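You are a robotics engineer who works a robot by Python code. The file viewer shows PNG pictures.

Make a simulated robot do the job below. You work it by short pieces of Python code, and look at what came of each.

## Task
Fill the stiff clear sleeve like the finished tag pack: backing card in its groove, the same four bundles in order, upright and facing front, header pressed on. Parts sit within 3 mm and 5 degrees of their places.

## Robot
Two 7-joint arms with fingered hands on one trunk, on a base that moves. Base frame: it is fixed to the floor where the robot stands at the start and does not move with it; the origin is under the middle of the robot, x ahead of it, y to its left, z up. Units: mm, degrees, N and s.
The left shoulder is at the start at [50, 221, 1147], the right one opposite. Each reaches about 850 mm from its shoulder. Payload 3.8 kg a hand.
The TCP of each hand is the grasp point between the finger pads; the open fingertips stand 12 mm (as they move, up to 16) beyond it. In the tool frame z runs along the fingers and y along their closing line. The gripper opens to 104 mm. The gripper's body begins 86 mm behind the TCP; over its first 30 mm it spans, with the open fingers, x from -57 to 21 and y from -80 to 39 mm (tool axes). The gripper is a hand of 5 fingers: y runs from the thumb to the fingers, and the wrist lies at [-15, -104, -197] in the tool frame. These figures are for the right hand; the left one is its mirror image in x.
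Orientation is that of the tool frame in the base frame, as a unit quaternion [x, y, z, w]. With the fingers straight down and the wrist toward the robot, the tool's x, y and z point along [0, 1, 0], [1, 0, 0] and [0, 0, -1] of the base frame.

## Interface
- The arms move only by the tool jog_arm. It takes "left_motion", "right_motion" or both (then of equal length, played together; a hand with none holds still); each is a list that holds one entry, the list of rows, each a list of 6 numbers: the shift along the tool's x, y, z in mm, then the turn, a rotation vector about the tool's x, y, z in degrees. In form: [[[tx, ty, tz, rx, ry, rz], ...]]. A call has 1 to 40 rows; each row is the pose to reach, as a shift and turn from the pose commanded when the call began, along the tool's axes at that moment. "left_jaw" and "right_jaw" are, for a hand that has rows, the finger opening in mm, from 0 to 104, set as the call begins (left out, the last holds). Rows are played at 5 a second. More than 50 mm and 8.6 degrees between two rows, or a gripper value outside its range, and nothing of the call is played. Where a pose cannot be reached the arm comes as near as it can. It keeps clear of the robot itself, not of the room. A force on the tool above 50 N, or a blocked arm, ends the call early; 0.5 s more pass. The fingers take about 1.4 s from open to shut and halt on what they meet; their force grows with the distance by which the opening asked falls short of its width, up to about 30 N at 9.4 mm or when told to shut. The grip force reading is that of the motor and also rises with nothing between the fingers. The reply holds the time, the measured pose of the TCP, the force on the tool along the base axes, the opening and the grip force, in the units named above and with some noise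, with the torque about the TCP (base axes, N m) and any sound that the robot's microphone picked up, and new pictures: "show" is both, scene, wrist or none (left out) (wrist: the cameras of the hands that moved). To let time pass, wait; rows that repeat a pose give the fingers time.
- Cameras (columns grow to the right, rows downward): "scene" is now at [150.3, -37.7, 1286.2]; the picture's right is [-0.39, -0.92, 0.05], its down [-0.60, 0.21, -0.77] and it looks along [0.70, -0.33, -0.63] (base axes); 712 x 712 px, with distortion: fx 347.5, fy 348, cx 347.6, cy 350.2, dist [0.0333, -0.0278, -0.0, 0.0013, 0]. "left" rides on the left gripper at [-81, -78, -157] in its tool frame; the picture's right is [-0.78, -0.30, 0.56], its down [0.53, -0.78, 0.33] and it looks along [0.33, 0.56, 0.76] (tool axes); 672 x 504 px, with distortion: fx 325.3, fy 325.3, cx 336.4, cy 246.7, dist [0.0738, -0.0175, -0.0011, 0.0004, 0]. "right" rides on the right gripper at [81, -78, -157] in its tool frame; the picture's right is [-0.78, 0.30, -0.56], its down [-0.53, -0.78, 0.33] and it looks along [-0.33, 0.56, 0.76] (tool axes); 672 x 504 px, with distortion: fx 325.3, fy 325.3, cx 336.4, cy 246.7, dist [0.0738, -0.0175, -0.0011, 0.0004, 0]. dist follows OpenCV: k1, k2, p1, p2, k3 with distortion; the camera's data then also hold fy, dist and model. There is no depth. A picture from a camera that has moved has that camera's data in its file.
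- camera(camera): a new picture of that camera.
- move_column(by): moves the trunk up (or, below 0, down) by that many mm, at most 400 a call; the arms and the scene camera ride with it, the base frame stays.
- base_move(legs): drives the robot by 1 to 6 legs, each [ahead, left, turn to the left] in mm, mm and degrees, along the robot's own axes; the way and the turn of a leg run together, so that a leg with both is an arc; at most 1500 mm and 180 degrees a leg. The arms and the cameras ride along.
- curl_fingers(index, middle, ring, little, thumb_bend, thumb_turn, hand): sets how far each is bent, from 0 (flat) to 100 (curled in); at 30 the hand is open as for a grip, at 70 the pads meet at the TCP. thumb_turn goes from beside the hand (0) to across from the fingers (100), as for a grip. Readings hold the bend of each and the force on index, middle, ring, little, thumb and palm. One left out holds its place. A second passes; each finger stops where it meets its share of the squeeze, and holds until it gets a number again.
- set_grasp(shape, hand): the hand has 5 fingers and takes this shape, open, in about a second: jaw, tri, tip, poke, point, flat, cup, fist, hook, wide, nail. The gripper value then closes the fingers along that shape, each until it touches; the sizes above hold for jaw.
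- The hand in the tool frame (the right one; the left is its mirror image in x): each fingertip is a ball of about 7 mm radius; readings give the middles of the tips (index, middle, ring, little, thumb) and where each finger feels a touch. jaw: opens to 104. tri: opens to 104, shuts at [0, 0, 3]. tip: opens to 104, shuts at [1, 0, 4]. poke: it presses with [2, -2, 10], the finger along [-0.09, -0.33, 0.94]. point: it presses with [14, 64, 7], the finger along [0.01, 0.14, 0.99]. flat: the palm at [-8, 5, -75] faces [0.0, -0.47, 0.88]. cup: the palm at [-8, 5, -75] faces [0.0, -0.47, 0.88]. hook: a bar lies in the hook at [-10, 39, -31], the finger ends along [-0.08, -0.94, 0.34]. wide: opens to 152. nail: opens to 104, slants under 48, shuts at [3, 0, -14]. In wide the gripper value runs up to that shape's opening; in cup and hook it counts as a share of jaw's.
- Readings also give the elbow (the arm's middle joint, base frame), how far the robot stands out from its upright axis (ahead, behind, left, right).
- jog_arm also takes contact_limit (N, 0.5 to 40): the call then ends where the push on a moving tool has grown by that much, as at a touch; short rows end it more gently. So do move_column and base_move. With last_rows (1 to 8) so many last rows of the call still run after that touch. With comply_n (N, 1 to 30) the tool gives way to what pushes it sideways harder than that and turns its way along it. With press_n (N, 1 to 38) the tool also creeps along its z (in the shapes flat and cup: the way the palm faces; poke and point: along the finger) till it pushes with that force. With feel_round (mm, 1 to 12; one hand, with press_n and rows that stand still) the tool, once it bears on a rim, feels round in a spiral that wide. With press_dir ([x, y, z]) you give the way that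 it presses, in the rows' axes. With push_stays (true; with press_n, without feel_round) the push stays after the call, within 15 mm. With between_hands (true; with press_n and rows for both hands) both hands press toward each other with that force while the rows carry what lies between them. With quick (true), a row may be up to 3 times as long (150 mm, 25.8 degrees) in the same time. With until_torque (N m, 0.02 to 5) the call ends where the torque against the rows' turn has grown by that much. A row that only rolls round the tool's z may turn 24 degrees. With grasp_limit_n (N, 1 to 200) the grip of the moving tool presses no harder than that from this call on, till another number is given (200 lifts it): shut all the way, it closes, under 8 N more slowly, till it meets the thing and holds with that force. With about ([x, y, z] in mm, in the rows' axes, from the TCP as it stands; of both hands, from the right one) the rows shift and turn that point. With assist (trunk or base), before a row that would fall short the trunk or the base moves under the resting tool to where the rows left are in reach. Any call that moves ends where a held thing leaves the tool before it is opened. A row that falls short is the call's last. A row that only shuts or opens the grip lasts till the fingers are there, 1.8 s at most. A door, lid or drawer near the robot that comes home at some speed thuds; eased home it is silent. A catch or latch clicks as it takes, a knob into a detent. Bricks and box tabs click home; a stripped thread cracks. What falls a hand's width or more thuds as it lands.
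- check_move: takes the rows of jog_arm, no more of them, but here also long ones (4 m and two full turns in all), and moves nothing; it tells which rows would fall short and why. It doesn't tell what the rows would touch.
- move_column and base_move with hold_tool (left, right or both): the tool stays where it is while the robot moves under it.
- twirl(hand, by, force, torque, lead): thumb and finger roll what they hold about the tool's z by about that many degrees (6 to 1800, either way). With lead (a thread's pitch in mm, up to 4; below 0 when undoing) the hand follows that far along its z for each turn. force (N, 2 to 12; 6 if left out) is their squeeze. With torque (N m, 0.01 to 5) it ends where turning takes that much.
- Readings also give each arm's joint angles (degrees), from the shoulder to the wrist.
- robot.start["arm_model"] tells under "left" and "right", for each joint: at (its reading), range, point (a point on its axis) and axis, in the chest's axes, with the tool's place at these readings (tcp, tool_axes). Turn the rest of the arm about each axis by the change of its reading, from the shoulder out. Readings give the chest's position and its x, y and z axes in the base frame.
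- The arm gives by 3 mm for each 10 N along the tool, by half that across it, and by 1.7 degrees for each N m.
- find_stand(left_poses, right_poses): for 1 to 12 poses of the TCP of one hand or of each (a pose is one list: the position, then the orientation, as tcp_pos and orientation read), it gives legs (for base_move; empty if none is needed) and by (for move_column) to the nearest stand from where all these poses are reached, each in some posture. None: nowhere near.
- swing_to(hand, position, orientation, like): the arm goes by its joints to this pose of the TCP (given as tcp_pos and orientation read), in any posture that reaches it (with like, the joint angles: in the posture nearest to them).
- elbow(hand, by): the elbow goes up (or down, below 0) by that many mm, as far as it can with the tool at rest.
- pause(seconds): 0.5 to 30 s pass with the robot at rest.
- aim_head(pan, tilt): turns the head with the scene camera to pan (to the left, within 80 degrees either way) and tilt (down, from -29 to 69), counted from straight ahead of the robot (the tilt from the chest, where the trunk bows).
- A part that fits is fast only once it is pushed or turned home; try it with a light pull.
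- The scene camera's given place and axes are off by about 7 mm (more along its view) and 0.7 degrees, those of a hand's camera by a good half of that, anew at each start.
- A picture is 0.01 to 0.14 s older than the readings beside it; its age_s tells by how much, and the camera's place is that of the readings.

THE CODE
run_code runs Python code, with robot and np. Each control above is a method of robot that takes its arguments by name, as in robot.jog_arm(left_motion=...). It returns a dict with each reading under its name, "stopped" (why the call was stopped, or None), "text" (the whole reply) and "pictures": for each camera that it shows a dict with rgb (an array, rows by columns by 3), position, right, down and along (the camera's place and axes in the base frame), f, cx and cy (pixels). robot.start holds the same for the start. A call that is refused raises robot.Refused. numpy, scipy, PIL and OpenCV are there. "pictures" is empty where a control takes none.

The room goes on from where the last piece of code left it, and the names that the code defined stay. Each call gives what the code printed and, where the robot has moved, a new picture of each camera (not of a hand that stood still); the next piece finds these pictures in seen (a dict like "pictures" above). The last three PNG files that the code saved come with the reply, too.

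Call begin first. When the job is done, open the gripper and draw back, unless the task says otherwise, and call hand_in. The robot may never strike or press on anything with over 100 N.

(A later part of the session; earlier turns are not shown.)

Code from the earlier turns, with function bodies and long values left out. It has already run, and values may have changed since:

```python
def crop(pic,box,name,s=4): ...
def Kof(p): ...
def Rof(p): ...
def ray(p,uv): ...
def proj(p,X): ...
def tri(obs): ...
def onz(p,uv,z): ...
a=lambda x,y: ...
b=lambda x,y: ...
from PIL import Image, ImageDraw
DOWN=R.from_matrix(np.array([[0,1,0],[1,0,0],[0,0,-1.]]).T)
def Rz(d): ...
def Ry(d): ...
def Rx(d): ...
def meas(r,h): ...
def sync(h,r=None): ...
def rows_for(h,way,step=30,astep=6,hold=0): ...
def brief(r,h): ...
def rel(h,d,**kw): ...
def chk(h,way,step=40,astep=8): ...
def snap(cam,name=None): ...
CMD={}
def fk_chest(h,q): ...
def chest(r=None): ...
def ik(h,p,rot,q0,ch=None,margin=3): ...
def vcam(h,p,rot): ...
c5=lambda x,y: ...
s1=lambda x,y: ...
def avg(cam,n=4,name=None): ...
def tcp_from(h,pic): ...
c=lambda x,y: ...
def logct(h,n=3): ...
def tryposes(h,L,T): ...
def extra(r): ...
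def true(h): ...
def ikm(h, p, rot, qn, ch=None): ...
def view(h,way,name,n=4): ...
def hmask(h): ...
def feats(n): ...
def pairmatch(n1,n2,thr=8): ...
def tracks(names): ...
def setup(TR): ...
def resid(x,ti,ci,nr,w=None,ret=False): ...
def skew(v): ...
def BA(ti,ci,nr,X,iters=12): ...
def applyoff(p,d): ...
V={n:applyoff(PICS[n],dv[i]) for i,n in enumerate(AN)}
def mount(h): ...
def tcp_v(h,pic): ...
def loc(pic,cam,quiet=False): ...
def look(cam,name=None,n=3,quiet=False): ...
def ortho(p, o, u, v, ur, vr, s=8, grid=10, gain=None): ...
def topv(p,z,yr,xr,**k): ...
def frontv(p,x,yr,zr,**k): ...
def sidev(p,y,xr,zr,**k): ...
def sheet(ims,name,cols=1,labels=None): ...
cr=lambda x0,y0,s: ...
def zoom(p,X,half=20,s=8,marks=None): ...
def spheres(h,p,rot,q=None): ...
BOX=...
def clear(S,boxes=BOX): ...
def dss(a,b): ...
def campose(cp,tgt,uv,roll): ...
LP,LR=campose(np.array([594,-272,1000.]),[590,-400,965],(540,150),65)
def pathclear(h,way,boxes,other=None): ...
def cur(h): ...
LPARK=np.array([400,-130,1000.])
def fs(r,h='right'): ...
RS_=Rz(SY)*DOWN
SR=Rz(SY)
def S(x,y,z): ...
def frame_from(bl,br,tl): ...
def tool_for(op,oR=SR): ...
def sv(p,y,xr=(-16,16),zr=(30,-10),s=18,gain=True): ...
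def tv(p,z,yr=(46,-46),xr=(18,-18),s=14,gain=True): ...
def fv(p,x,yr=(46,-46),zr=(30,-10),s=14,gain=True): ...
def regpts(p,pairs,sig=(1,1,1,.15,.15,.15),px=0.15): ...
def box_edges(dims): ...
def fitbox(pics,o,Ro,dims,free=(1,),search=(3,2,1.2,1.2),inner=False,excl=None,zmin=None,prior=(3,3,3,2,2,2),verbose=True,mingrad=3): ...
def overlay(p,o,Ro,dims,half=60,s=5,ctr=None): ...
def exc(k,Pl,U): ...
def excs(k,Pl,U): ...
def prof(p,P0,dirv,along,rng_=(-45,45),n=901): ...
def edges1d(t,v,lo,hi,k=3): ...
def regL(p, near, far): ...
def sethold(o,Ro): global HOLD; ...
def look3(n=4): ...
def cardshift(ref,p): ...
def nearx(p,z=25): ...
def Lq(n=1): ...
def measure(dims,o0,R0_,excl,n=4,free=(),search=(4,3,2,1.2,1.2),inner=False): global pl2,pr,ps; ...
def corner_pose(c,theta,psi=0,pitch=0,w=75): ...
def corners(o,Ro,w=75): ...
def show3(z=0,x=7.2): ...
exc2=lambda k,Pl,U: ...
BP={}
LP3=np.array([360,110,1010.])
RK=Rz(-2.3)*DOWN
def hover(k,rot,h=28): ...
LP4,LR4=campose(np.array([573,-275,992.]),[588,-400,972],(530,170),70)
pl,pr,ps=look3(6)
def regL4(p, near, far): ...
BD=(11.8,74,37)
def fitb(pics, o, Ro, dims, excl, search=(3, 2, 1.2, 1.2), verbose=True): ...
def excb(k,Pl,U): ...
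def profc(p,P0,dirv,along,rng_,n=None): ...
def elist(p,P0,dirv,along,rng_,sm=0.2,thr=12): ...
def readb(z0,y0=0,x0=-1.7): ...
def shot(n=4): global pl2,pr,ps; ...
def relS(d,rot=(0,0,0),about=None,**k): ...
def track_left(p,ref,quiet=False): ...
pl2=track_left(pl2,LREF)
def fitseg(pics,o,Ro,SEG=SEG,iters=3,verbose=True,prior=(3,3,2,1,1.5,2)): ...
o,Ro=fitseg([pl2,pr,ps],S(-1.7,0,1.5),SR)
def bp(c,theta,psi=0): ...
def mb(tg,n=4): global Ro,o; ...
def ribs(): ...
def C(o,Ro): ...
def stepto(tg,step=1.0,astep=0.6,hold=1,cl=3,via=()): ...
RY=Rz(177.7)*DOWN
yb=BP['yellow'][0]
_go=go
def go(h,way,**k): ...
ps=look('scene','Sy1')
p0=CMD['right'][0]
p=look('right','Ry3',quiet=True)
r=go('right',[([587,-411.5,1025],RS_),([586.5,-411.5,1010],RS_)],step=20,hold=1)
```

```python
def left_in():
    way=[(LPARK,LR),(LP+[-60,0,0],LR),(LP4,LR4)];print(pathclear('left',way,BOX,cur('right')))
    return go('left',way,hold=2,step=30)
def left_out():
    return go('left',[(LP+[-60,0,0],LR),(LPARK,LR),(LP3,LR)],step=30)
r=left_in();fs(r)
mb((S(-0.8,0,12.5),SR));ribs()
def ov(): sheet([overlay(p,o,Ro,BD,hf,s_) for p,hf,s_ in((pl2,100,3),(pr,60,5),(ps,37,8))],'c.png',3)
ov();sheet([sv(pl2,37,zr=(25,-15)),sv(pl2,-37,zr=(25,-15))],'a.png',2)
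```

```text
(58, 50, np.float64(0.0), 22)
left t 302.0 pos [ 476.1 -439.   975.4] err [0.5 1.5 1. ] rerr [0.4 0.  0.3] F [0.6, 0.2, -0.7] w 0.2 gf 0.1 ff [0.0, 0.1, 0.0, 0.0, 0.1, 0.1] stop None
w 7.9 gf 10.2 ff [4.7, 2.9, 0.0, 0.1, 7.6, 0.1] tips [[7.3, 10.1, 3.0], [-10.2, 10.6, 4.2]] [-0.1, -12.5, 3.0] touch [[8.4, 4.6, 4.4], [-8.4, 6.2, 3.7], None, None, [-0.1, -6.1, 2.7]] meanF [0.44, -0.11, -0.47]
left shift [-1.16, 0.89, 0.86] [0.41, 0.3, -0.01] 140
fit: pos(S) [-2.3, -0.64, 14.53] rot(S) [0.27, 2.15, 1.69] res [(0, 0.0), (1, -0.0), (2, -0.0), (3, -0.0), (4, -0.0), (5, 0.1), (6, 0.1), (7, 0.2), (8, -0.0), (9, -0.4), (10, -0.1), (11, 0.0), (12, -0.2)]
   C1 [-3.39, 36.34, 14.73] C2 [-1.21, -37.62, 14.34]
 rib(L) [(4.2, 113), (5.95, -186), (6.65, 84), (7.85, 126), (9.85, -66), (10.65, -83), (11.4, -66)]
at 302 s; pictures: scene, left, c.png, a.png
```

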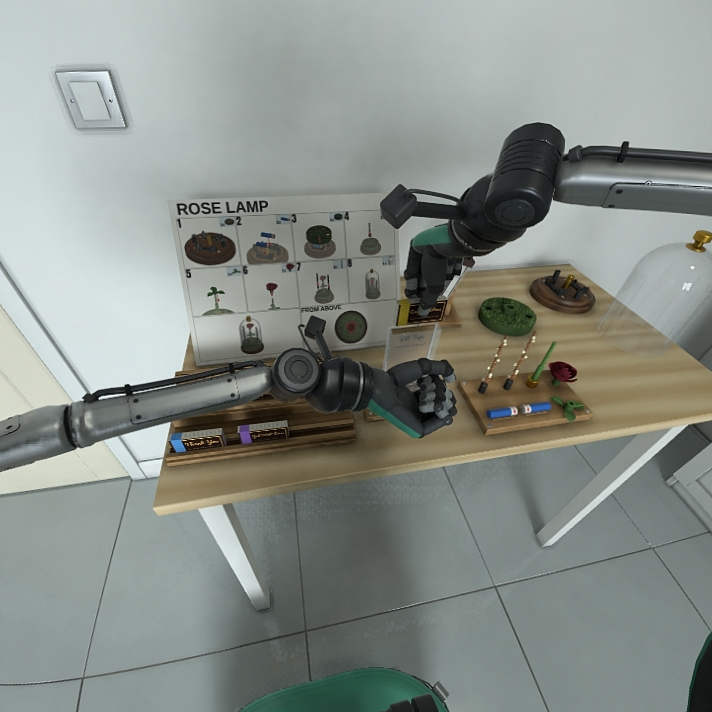

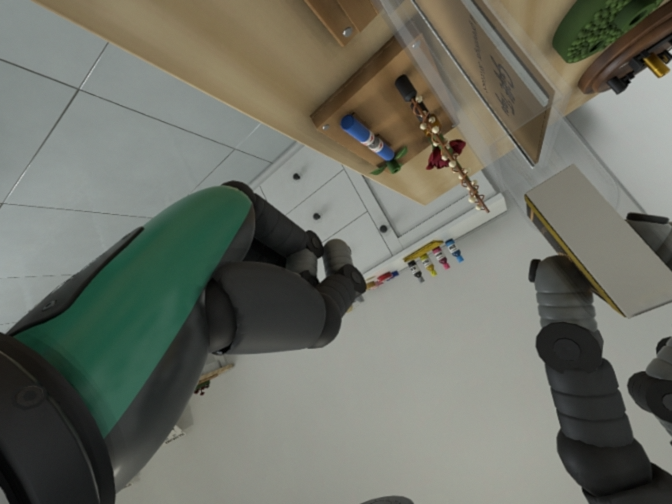

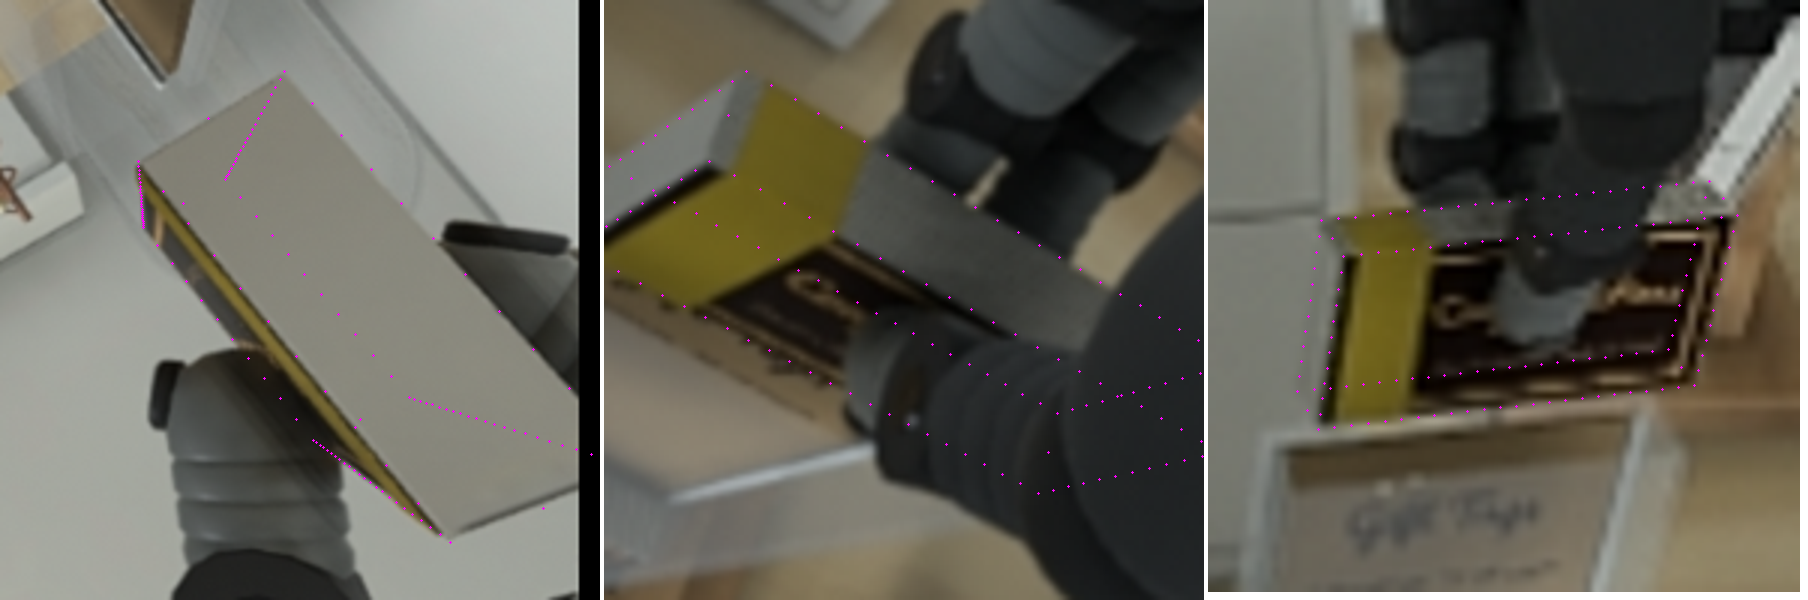

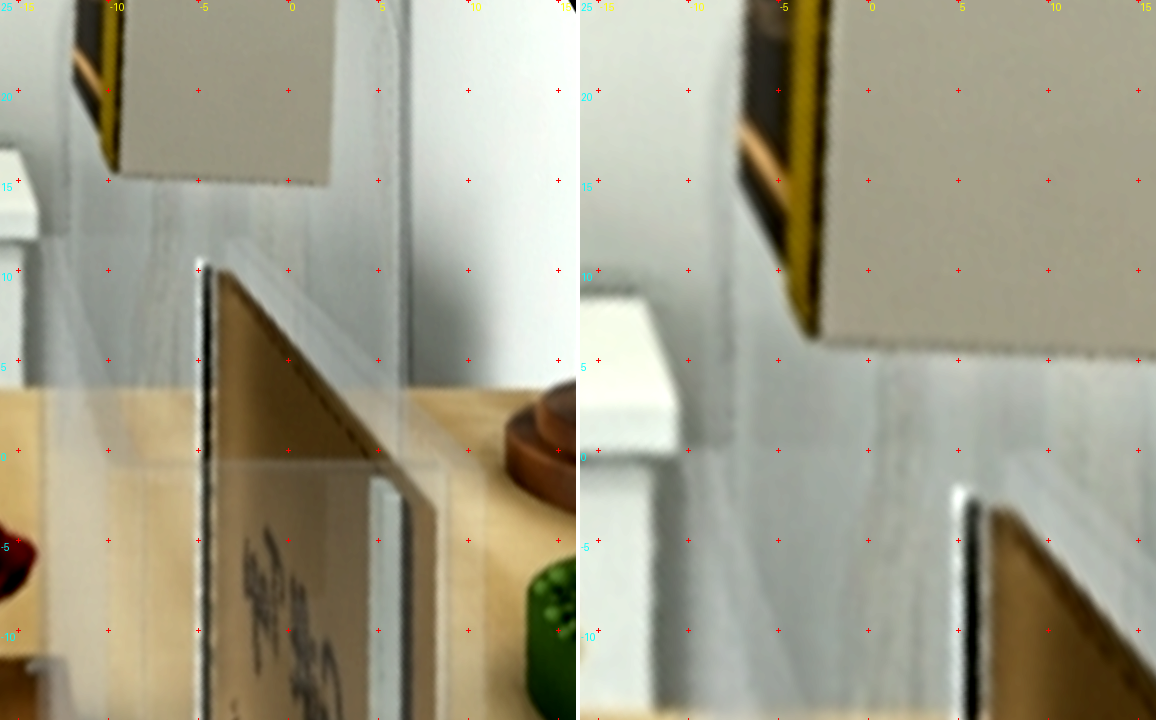

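```python
def enter():
    for i in range(4):
        tg=bp((-1.1,29,2.0),6,-0.5);r=stepto(tg,step=2,astep=1.0);mb(tg)
        c1,c2,rv=C(o,Ro)
        if r['stopped']: return 'stop A'
        if abs(c1[0]+1.1)<0.6 and -1.5<rv[2]<0.3: break
    else: return 'no settle'
    tg=bp((-2.2,30,-4.5),6,-0.5);r=stepto(tg,step=1.0,via=[bp((-1.1,29.5,-3.5),6,-0.5)]);mb(tg);ribs()
    c1,c2,rv=C(o,Ro)
    if r['stopped'] or c1[2]>-3: return 'stop B'
    for i in range(3):
        tg=bp((-2.3,37.2,-4.5),5.5,-0.5);r=stepto(tg,step=1.2);mb(tg);ribs()
        c1,c2,rv=C(o,Ro)
        if r['stopped']: return 'stop C'
        if c1[1]>36.5 and c2[1]>-37.3 and c2[0]<-1.6: break
    else: return 'no slide'
    tg=bp((-2.2,37.5,-8),1.0,-0.3);r=stepto(tg,step=0.8,astep=0.5);mb(tg);ribs()
    c1,c2,rv=C(o,Ro)
    if r['stopped'] or c2[2]>-4.5: return 'stop D'
    return 'ok'
res_enter=enter();print(res_enter);show3(x=-8)
```

```text
t 303.8 F [-1.1, 0.4, 0.0] w 7.6 ff [5.5, 4.2, 0.0, 0.0, 9.7, 0.1] None
left shift [-1.23, 1.08, 1.07] [0.4, 0.3, 0.02] 140
fit: pos(S) [-1.74, -8.38, 6.36] rot(S) [-6.21, -0.35, 0.07] res [(0, 0.0), (1, -0.0), (2, 0.0), (4, -0.1), (5, 0.1), (6, 0.2), (7, 0.5), (8, 0.1), (9, -0.4), (10, -0.2), (11, -0.2), (12, -0.1)]
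   C1 [-1.77, 28.41, 2.36] C2 [-1.7, -45.16, 10.36]
t 304.4 F [-0.1, 0.1, -0.8] w 7.6 ff [5.5, 4.2, 0.0, 0.0, 9.8, 0.1] None
left shift [-1.3, 1.06, 1.13] [0.41, 0.3, -0.01] 142
fit: pos(S) [-2.0, -6.84, 6.09] rot(S) [-5.95, 0.11, -0.37] res [(0, 0.0), (1, -0.0), (2, -0.0), (3, -0.2), (4, -0.0), (5, -0.0), (6, 0.3), (7, 0.5), (8, 0.1), (9, -0.3), (10, -0.1), (11, -0.1), (12, 0.1)]
   C1 [-1.76, 29.96, 2.26] C2 [-2.23, -43.64, 9.93]
t 305.0 F [0.0, -0.4, -0.9] w 7.6 ff [5.5, 4.1, 0.0, 0.0, 9.6, 0.0] None
left shift [-1.25, 1.12, 1.06] [0.4, 0.3, 0.01] 142
fit: pos(S) [-0.99, -8.36, 6.44] rot(S) [-6.02, 0.15, -0.46] res [(0, 0.0), (1, -0.0), (2, -0.0), (3, -0.1), (4, 0.0), (5, 0.1), (6, 0.3), (7, 0.7), (8, -0.1), (9, -0.4), (10, -0.1), (11, -0.1), (12, -0.0)]
   C1 [-0.7, 28.43, 2.56] C2 [-1.29, -45.15, 10.33]
t 307.2 F [-0.5, 0.5, -1.2] w 7.6 ff [5.4, 4.1, 0.0, 0.0, 9.7, 0.0] None
left shift [-1.27, 1.01, 1.09] [0.4, 0.3, 0.0] 139
fit: pos(S) [-2.32, -6.8, -0.62] rot(S) [-5.66, 0.01, -0.77] res [(0, 0.0), (1, -0.0), (2, -0.0), (3, -0.1), (4, 0.0), (5, -0.1), (6, -0.4), (7, 0.6), (8, 0.1), (9, -0.2), (10, 0.0), (11, 0.1), (12, -0.1)]
   C1 [-1.82, 30.02, -4.26] C2 [-2.81, -43.61, 3.03]
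 rib(L) [(4.2, 111), (5.95, -185), (6.65, 83), (7.9, 130), (9.6, -67), (10.5, -80), (11.2, -66)]
t 308.8 F [0.1, 0.5, -0.3] w 7.6 ff [5.6, 4.2, 0.1, 0.0, 9.7, 0.0] None
left shift [-1.23, 1.18, 1.1] [0.41, 0.3, 0.01] 142
fit: pos(S) [-1.76, 0.02, -1.58] rot(S) [-5.43, -0.14, -0.8] res [(0, 0.0), (1, -0.0), (2, -0.0), (3, -0.1), (4, -0.0), (5, -0.0), (6, -0.1), (7, 0.7), (8, 0.2), (9, -0.4), (10, -0.1), (11, 0.0)]
   C1 [-1.24, 36.86, -5.08] C2 [-2.28, -36.81, 1.92]
 rib(L) [(4.25, 98), (5.95, -145), (7.6, 124), (9.8, -64), (10.5, -84), (11.4, -63)]
t 311.0 F [-0.5, -0.7, -1.0] w 8.2 ff [7.2, 4.6, 0.0, 0.0, 11.8, 0.1] None
left shift [-1.22, 1.26, 1.07] [0.41, 0.3, 0.03] 140
fit: pos(S) [-2.23, 1.09, -6.86] rot(S) [-0.96, -0.87, -0.85] res [(0, -0.0), (1, -0.0), (2, -0.0), (3, -0.1), (4, 0.1), (5, 0.0), (7, 0.2), (8, -0.1), (9, -0.5), (10, -0.1), (11, 0.0)]
   C1 [-1.68, 38.08, -7.47] C2 [-2.79, -35.91, -6.25]
 rib(L) [(4.15, 88), (5.9, -152), (7.55, 122), (9.85, -66), (10.6, -76), (11.45, -62)]
ok
at 311 s; pictures: scene, right, a.png, b.png
```

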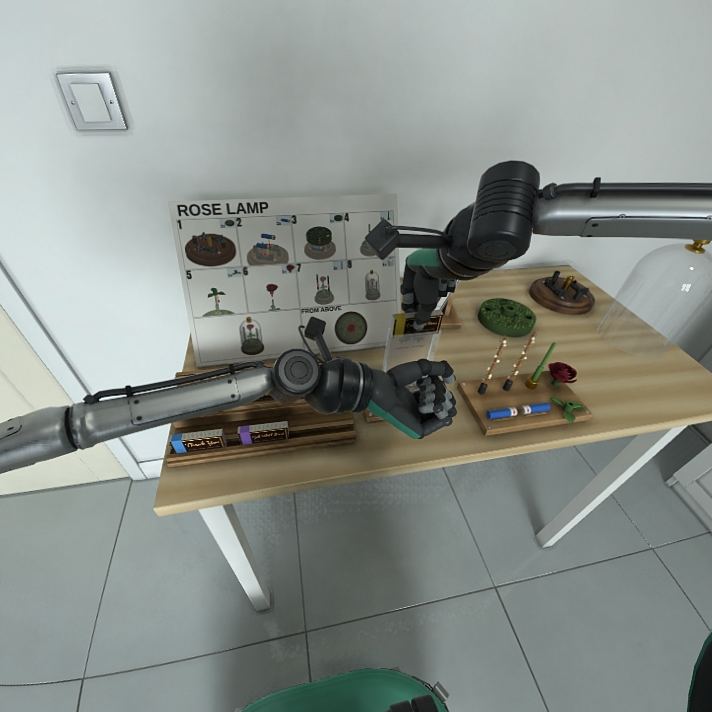

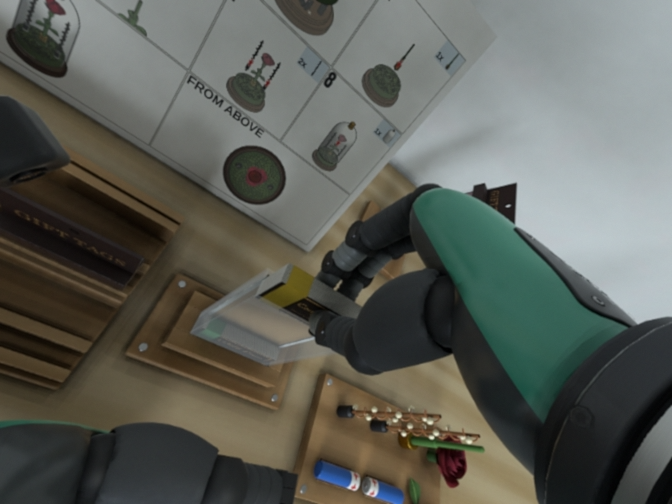

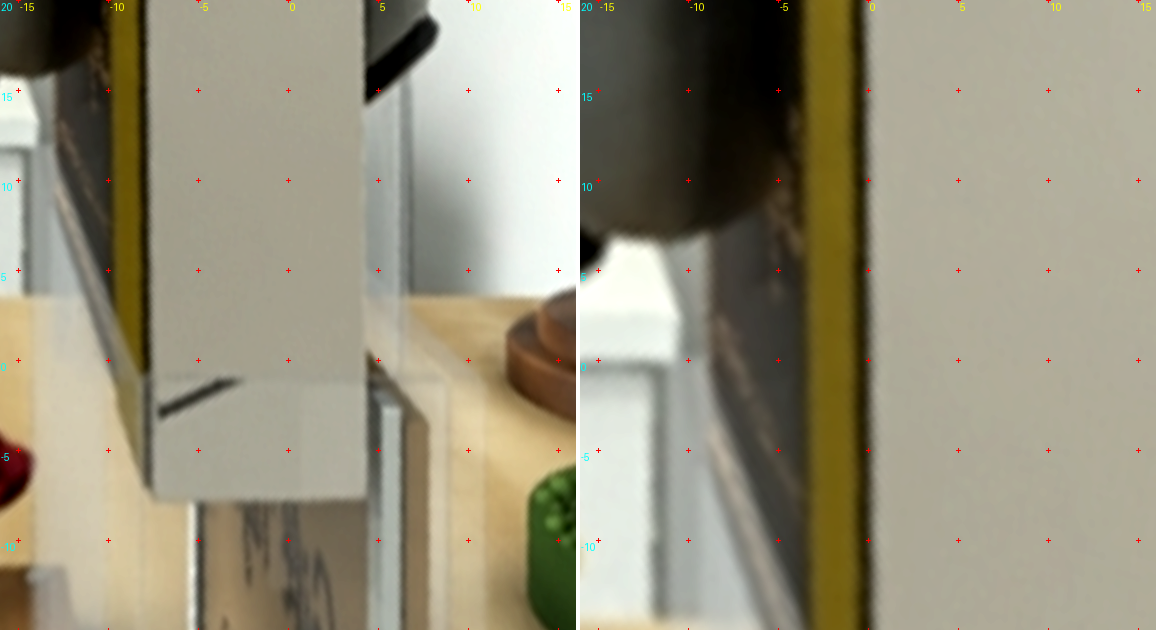

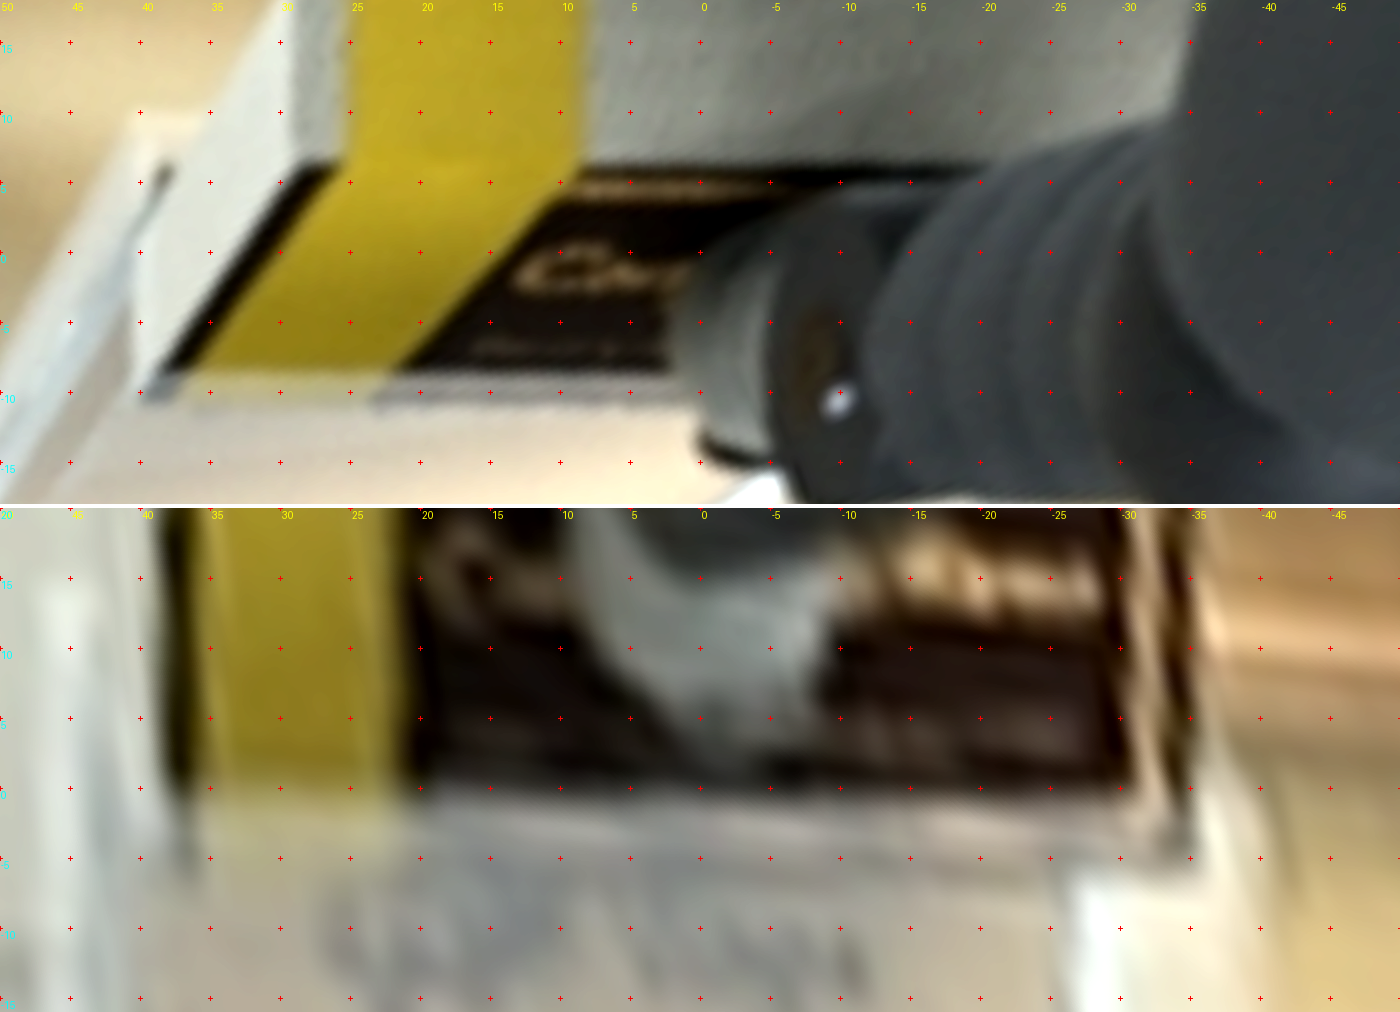

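```python
def finish(depth=15):
    global o,Ro
    tg=(S(-1.75,0,-depth),SR);r=stepto(tg,step=1.2,astep=0.4,hold=2)
    shot();sheet([sv(pl2,37,zr=(25,-20),s=12),sv(pl2,0,zr=(25,-20),s=12)],'a.png',2)
    assert not r['stopped']
    r=go('right',(CMD['right'][0],None),hold=7,jaw=30,check=False)
    r=rel('right',[0,0,30],step=10,hold=1)
def stack(tag):
    p=look('right','Rd'+tag);ps=look('scene','Sd'+tag)
    sheet([fv(p,-7.7,yr=(55,-55),zr=(10,-165),s=5),fv(ps,-7.7,yr=(55,-55),zr=(10,-165),s=5)],'b.png',2)
finish(15);r=left_out();stack('2')
```

```text
t 313.2 F [1.1, -0.1, -0.3] w 8.3 ff [7.2, 4.5, 0.0, 0.0, 11.6, 0.0] None
left shift [-1.28, 1.13, 1.12] [0.41, 0.3, 0.02] 136
right t 316.2 pos [ 587.1 -411.7  979.7] err [ 1.3 -1.2  0.4] rerr [ 0.   0.  -0.1] F [-0.4, 0.5, 0.3] w 27.5 gf 0.0 ff [0.1, 0.1, 0.0, 0.1, 0.0, 0.1] stop None
right t 317.2 pos [ 586.4 -412.4 1009.3] err [ 0.6 -1.9 -0. ] rerr [ 0.1 -0.1 -0.1] F [0.2, -0.6, -0.4] w 27.5 gf 0.0 ff [0.2, 0.0, 0.0, 0.0, 0.0, 0.0] stop None
left t 322.2 pos [ 361.1  109.9 1012. ] err [ 1.1 -0.1  2. ] rerr [ 0.2  0.  -0.2] F [0.1, 0.6, 0.0] w 0.2 gf 0.1 ff [0.1, 0.0, 0.1, 0.0, 0.0, 0.0] stop None
loc right 201 140 0.32 [ 0.26  0.38 -0.85 -0.12 -0.03  0.03]
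loc scene 123 99 0.22 [-0.23  0.15 -0.45  0.   -0.03  0.  ]
at 322 s; pictures: scene, right, left, a.png, b.png
```

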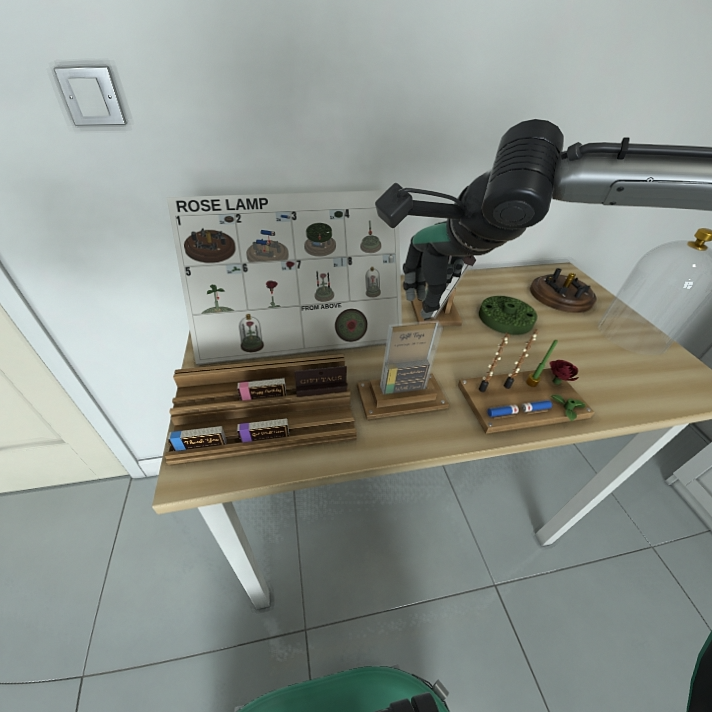

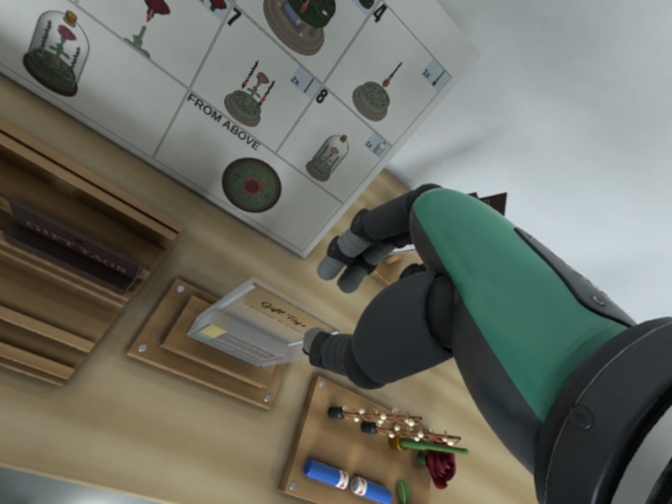

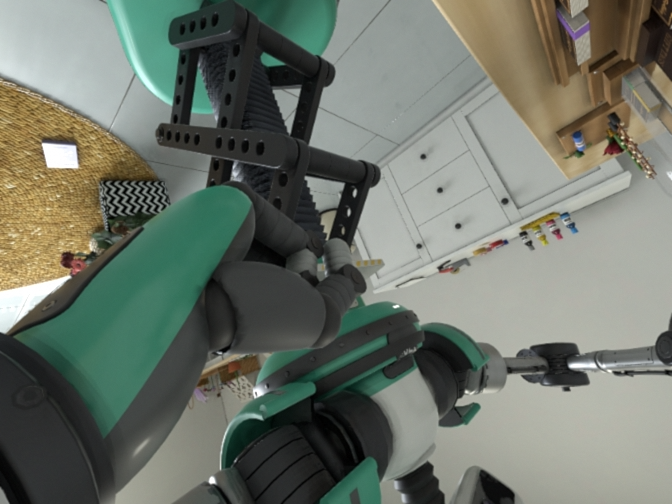

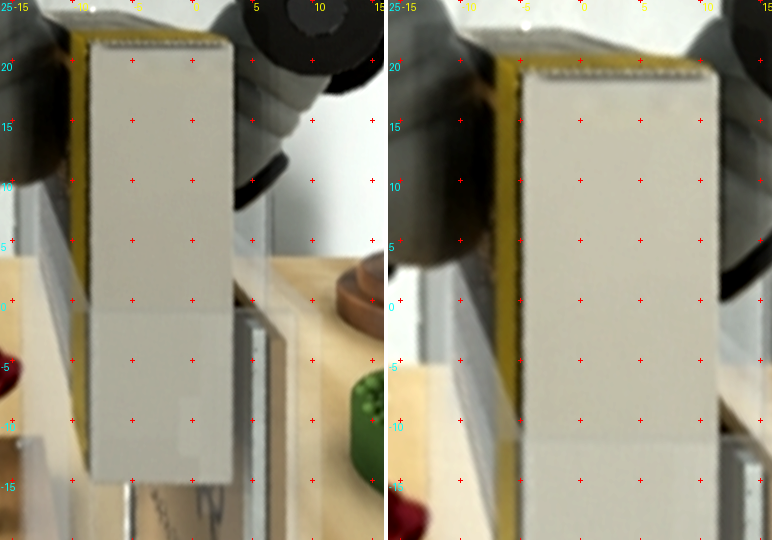

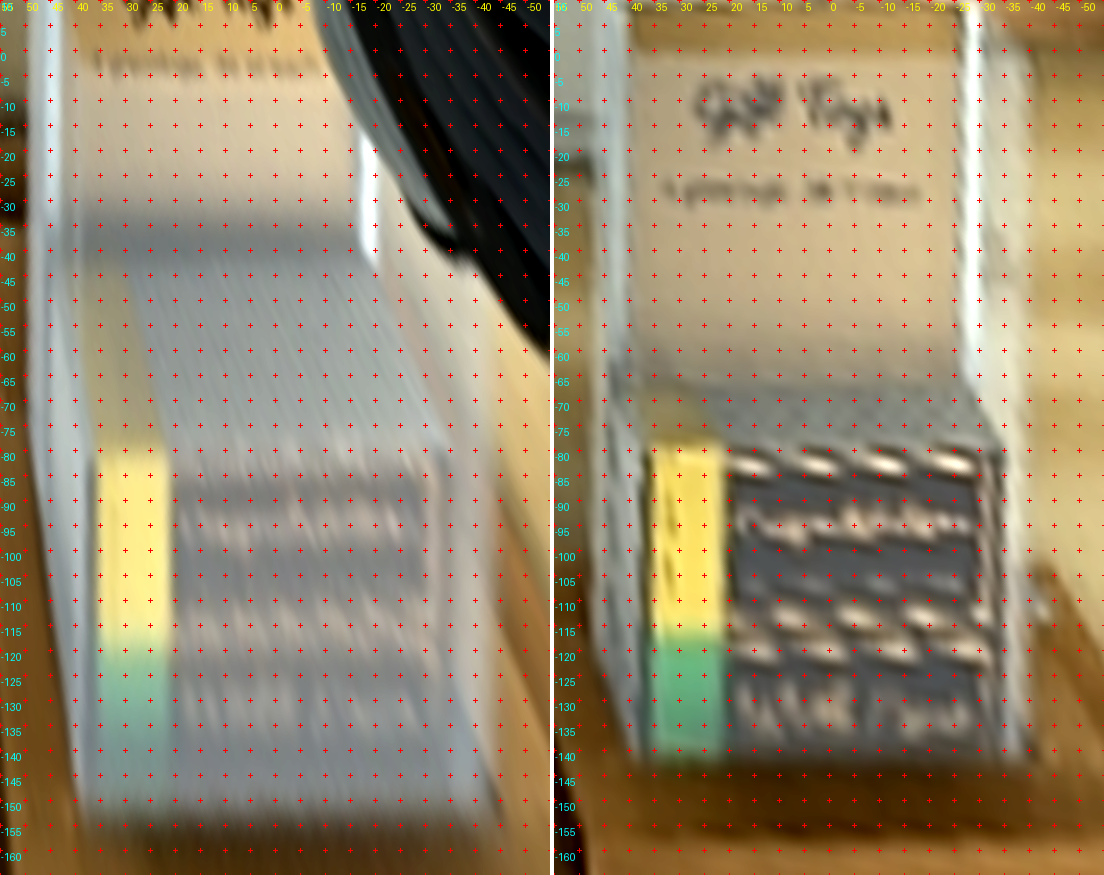

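```python
def approach(k):
    g=BP[k][0]
    r=go('right',[([590,-300,1020],RK),([g[0],g[1],990],RK),(g+[0,0,28],RK)],hold=2,jaw=32)
    err=hover(k,RK)
    r=go('right',(g+[0,0,-6]-err*[0.5,0.5,1],RK),step=6,hold=2,contact_limit=4)
    p=look('right','Rg_'+k);print(tcp_v('right',p)[0]-g,r['right_joint angles'])
    sheet([Image.fromarray(V[n]['rgb']).crop((220,220,420,400)).resize((800,720),Image.BICUBIC) for n in('Rg2','Rg_'+k)],'a.png',2)
approach('blue')
```

```text
right t 325.8 pos [545.6 -70.7 873.3] err [ 2.  -1.1  1. ] rerr [-0.2  0.2  0. ] F [0.4, 0.0, -0.1] w 30.1 gf 0.2 ff [0.0, 0.0, 0.0, 0.1, 0.1, 0.0] stop None
loc right 160 82 0.58 [ 0.25 -0.25  0.93  0.01 -0.15 -0.1 ]
vis-cmd [0.8 0.2 0.2] [0.1 0.2 0. ]
right t 327.7 pos [544.3 -70.  838.6] err [ 1.1 -0.3  0.5] rerr [-0.2  0.2  0. ] F [0.6, 1.1, 0.1] w 30.1 gf 0.0 ff [0.0, 0.1, 0.0, 0.0, 0.0, 0.1] stop None
loc right 126 54 0.69 [ 0.79  1.   -0.44 -0.02 -0.04 -0.02]
[-0.3  0.6 -5.6] [99.1, -1.5, -110.4, 88.2, 53.7, -74.4, 103.2]
at 328 s; pictures: scene, right, a.png
```

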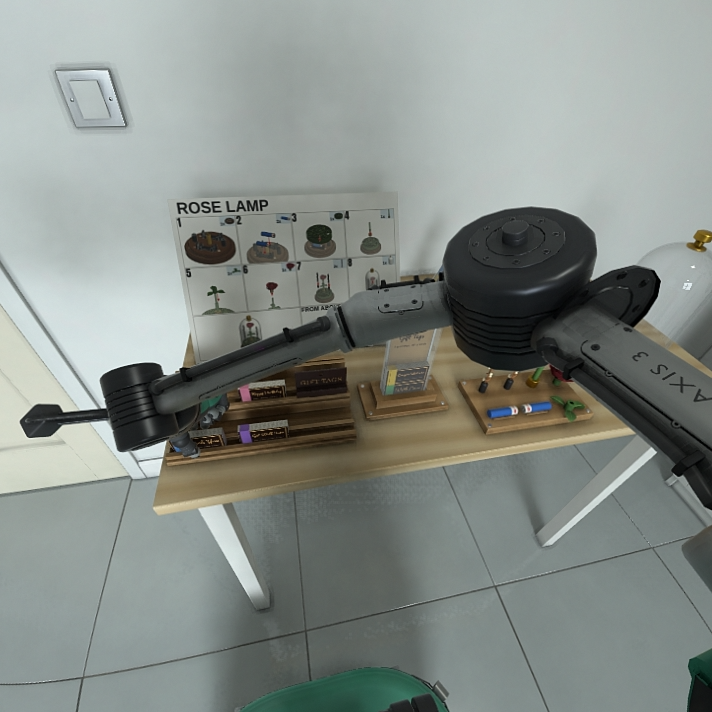

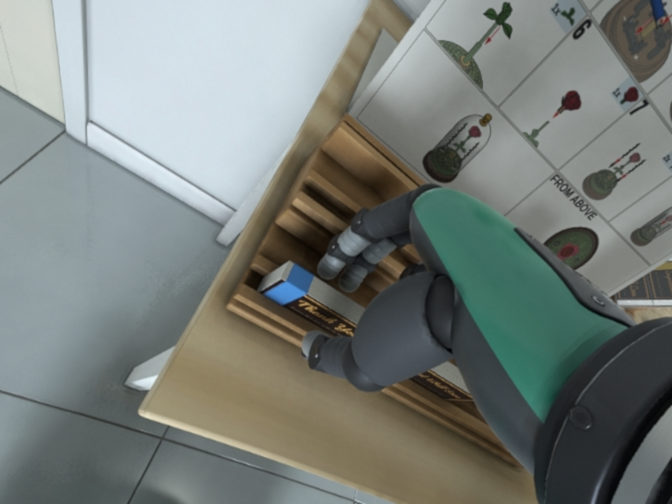

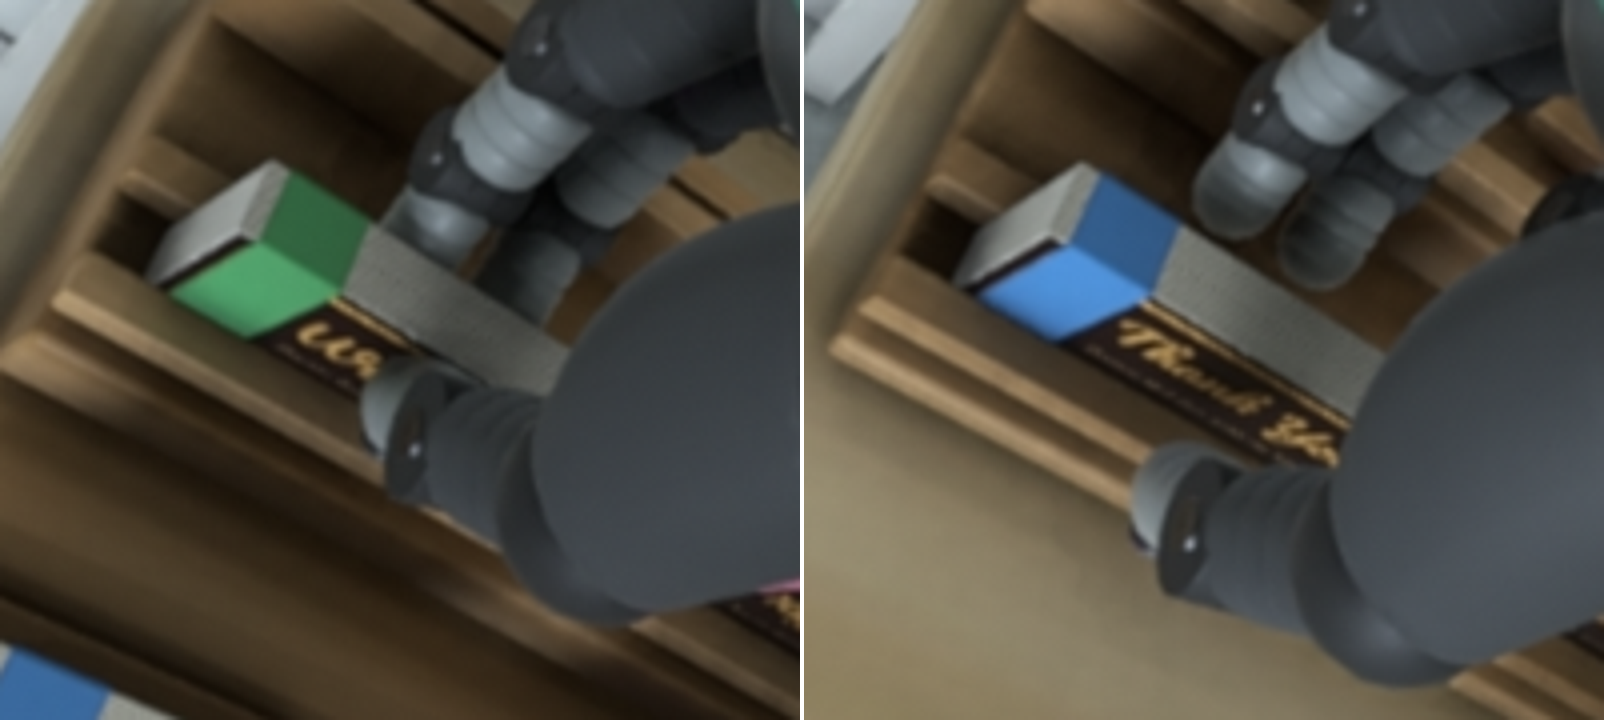

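```python
def grab_carry():
    r=go('right',(CMD['right'][0],None),hold=3,jaw=19,check=False,quiet=True)
    r=go('right',(CMD['right'][0],None),hold=8,jaw=4.5,check=False,quiet=True)
    r=robot.pause(seconds=1.0);fs(r)
    assert r['right_finger forces'][4]>5
    r=rel('right',[0,0,24],step=4,hold=1);fs(r)
    assert not r['stopped']
    p0=CMD['right'][0]
    r=go('right',[([p0[0],p0[1],1025],RK),([587,-411.5,1025],RS_),([586.5,-411.5,1010],RS_)],step=20,hold=1);fs(r)
    assert not r['stopped']
    r=left_in();fs(r)
    mb((S(-1.2,0,13.5),SR));ribs();ov()
grab_carry()
```

```text
w 7.7 gf 12.1 ff [6.6, 4.9, 0.0, 0.0, 10.8, 0.1] tips [[8.0, 10.8, 4.2], [-9.0, 11.2, 3.7]] [-0.5, -12.1, 2.2] touch [[7.9, 5.4, 4.8], [-8.8, 6.4, 3.9], None, None, [0.0, -6.5, 2.7]] meanF [0.47, -0.08, 0.0]
right t 334.0 pos [543.6 -69.6 863.1] err [0.4 0.1 1. ] rerr [-0.2  0.2  0. ] F [-0.6, 0.6, -0.4] w 8.7 gf 14.0 ff [6.9, 5.7, 0.0, 0.0, 12.6, 0.0] stop None
w 8.7 gf 14.0 ff [6.9, 5.7, 0.0, 0.0, 12.6, 0.0] tips [[8.0, 10.8, 4.2], [-8.5, 10.8, 3.3]] [-0.6, -11.6, 0.8] touch [[8.0, 6.1, 3.5], [-8.8, 7.0, 3.3], None, None, [-1.1, -5.6, 1.7]] meanF None
right t 340.2 pos [ 587.7 -413.2 1009.8] err [ 1.2 -1.7 -0.2] rerr [-0.2  0.  -0.2] F [-0.2, 0.2, -0.3] w 7.9 gf 11.3 ff [5.6, 4.3, 0.1, 0.0, 10.0, 0.0] stop None
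w 7.9 gf 11.3 ff [5.6, 4.3, 0.1, 0.0, 10.0, 0.0] tips [[9.2, 11.0, 4.3], [-8.2, 12.5, 4.2]] [0.4, -10.2, 3.2] touch [[8.6, 4.9, 4.5], [-8.1, 7.0, 3.4], None, None, [-0.2, -5.9, 2.7]] meanF None
(58, 50, np.float64(0.0), 22)
left t 345.5 pos [ 477.3 -440.4  973.3] err [ 1.7  0.1 -1.1] rerr [ 0.4 -0.1 -0.3] F [-0.9, 0.2, 0.0] w 0.2 gf 0.1 ff [0.1, 0.0, 0.0, 0.0, 0.0, 0.1] stop None
w 7.8 gf 11.3 ff [5.7, 4.2, 0.1, 0.1, 10.0, 0.0] tips [[9.2, 11.0, 4.3], [-8.2, 12.5, 4.2]] [0.4, -10.2, 3.2] touch [[8.7, 6.1, 4.0], [-9.1, 7.5, 4.6], None, None, [-0.3, -5.8, 3.2]] meanF [-0.16, 0.46, -0.6]
left shift [0.62, -0.25, 0.8] [0.22, -0.08, 0.21] 142
fit: pos(S) [-0.5, -1.24, 14.55] rot(S) [0.3, 0.55, 2.7] res [(0, 0.0), (1, -0.0), (2, -0.0), (3, -0.0), (4, -0.0), (5, 0.1), (7, 0.5), (8, -0.1), (9, -0.3), (10, -0.1), (11, -0.1), (12, -0.1)]
   C1 [-2.24, 35.71, 14.75] C2 [1.24, -38.2, 14.35]
 rib(L) [(4.1, 104), (4.8, -140), (5.85, -66), (6.4, 72), (7.65, 129), (10.3, -81), (10.5, -81), (11.45, -61)]
at 345 s; pictures: scene, right, left, c.png
```

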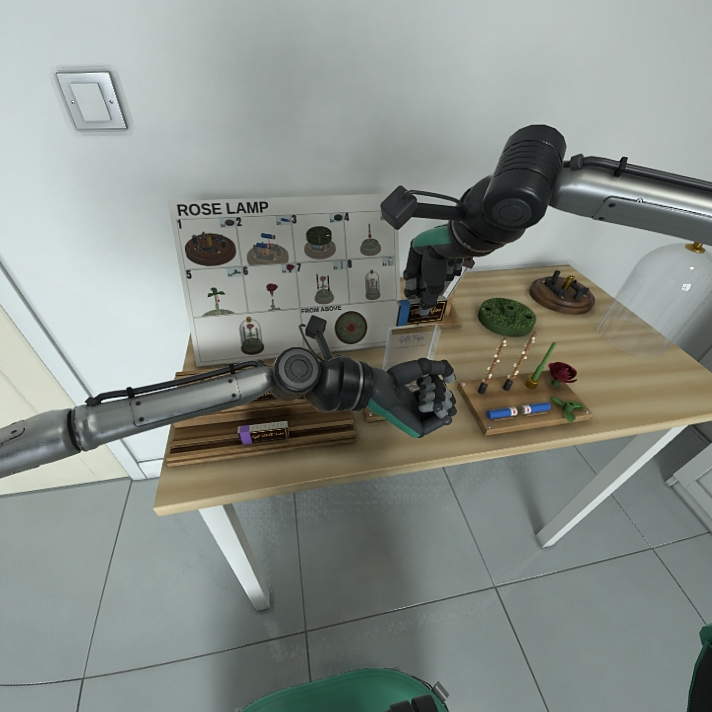

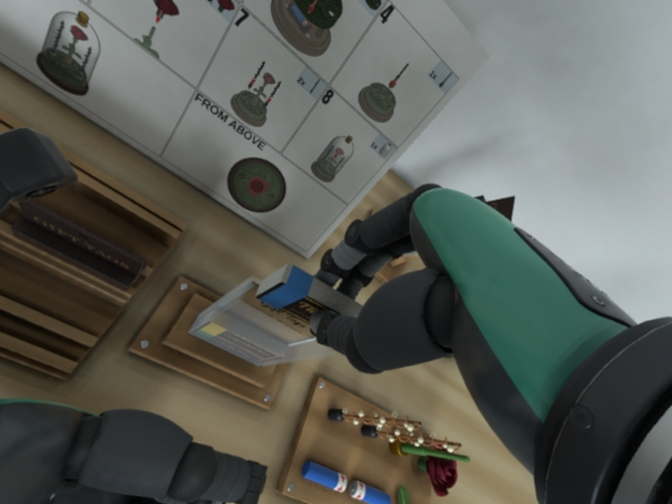

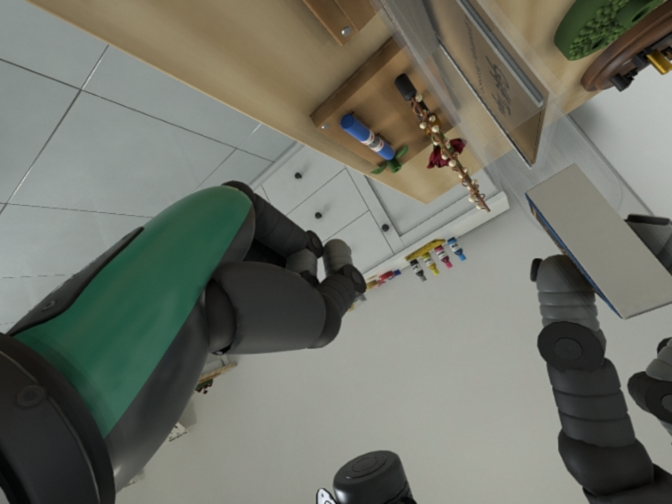

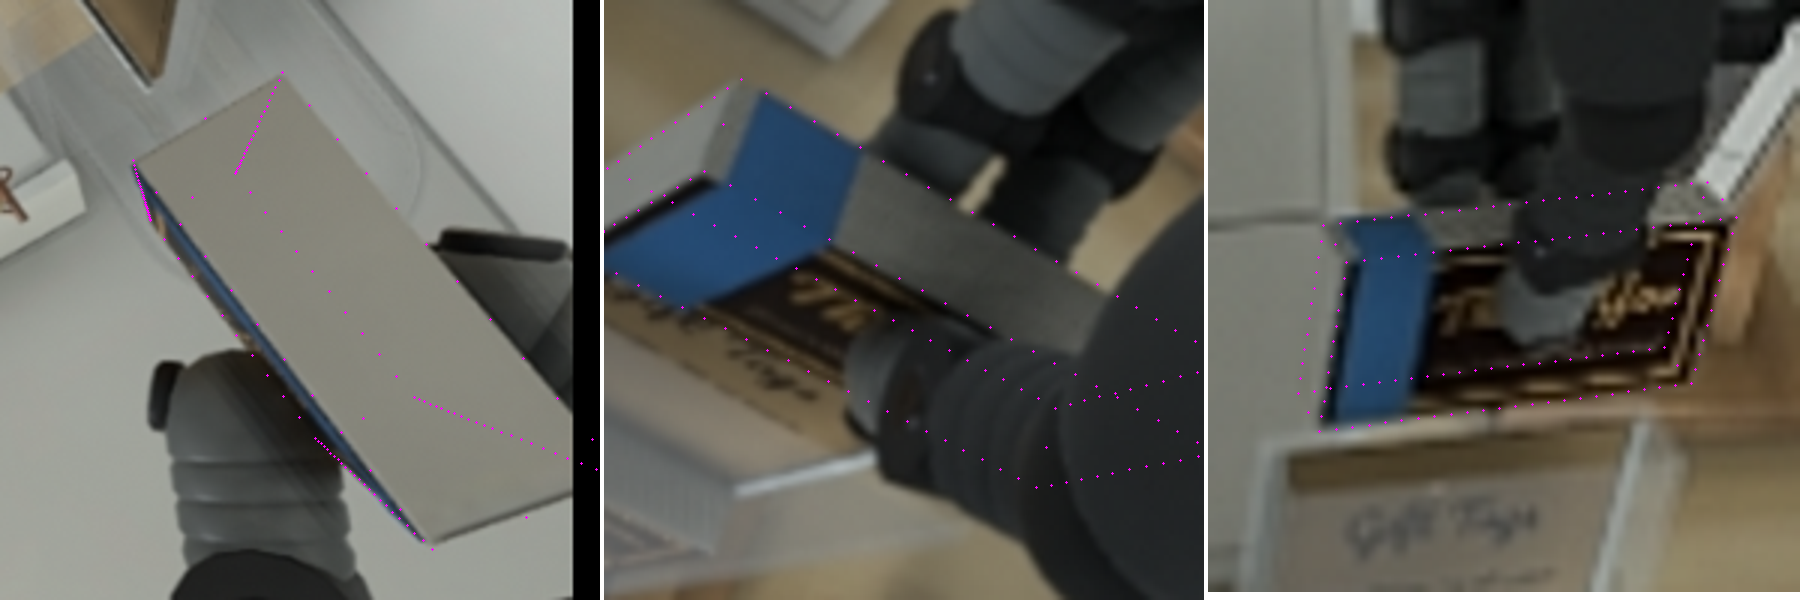

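```python
res_enter=enter();print(res_enter);show3(x=-8)
```

```text
t 347.5 F [-0.1, 0.4, -0.8] w 8.0 ff [6.8, 3.7, 0.0, 0.0, 10.4, 0.0] None
left shift [0.6, -0.46, 0.61] [0.23, -0.06, 0.19] 142
fit: pos(S) [-2.06, -6.03, 6.44] rot(S) [-5.04, 0.08, -0.34] res [(0, 0.0), (1, 0.0), (2, 0.0), (3, 0.0), (4, -0.1), (5, -0.0), (6, -0.3), (7, -0.4), (8, 0.4), (9, -0.1), (10, 0.1), (11, 0.1), (12, 0.2)]
   C1 [-1.84, 30.82, 3.19] C2 [-2.28, -42.89, 9.69]
t 348.6 F [-0.5, -0.4, -1.6] w 8.0 ff [6.8, 3.8, 0.0, 0.1, 10.6, 0.0] None
left shift [0.58, -0.64, 0.55] [0.23, -0.07, 0.19] 142
fit: pos(S) [-1.49, -7.87, 5.44] rot(S) [-6.09, -0.23, -0.49] res [(0, -0.0), (1, -0.0), (2, -0.0), (3, -0.1), (4, -0.0), (5, -0.0), (6, 0.1), (7, 0.1), (8, 0.1), (9, -0.4), (10, -0.1), (11, 0.0), (12, 0.1)]
   C1 [-1.16, 28.92, 1.52] C2 [-1.82, -44.66, 9.36]
t 350.5 F [-1.1, 0.4, 0.2] w 8.0 ff [6.9, 3.6, 0.0, 0.1, 10.5, 0.0] None
left shift [0.7, -0.51, 0.6] [0.22, -0.07, 0.16] 139
fit: pos(S) [-2.12, -7.46, -0.05] rot(S) [-5.82, 0.37, -0.44] res [(0, 0.0), (1, -0.0), (2, -0.0), (3, -0.1), (4, 0.0), (5, -0.0), (6, -0.1), (7, 0.3), (8, -0.0), (9, -0.3), (10, -0.1), (11, 0.1), (12, 0.0)]
   C1 [-1.85, 29.35, -3.81] C2 [-2.39, -44.27, 3.7]
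 rib(L) [(4.05, 108), (4.75, -146), (5.8, -70), (6.35, 75), (7.6, 137), (10.35, -87), (11.5, -61)]
t 352.3 F [-0.1, 0.6, -0.1] w 7.9 ff [6.8, 3.5, 0.0, 0.0, 10.4, 0.1] None
left shift [0.69, -0.64, 0.55] [0.21, -0.07, 0.15] 138
fit: pos(S) [-3.0, 0.67, -1.03] rot(S) [-5.6, -0.43, -0.39] res [(0, 0.0), (1, -0.0), (2, 0.0), (3, 0.1), (4, -0.0), (5, 0.1), (6, -2.4), (7, 0.0), (8, -0.0), (9, -0.4), (10, -0.1), (11, 0.0)]
   C1 [-2.74, 37.49, -4.64] C2 [-3.27, -36.16, 2.58]
 rib(L) [(3.7, 112), (5.35, -135), (6.85, 135), (9.95, -92), (11.3, -70)]
t 354.7 F [0.7, 0.5, 0.3] w 7.9 ff [6.7, 3.5, 0.1, 0.0, 10.3, 0.0] None
left shift [0.69, -0.55, 0.48] [0.22, -0.07, 0.19] 142
fit: pos(S) [-2.47, -0.71, -7.08] rot(S) [-1.5, 0.25, -0.27] res [(0, 0.0), (1, -0.0), (2, 0.0), (3, -0.0), (4, -0.0), (5, 0.1), (7, 0.3), (8, -0.0), (9, -0.5), (10, -0.2), (11, -0.2), (12, 0.1)]
   C1 [-2.3, 36.28, -8.05] C2 [-2.64, -37.7, -6.11]
 rib(L) [(3.75, 120), (5.45, -180), (6.05, 74), (7.3, 134), (10.05, -88), (11.15, -59), (11.45, -58)]
ok
at 355 s; pictures: scene, right, a.png, b.png
```

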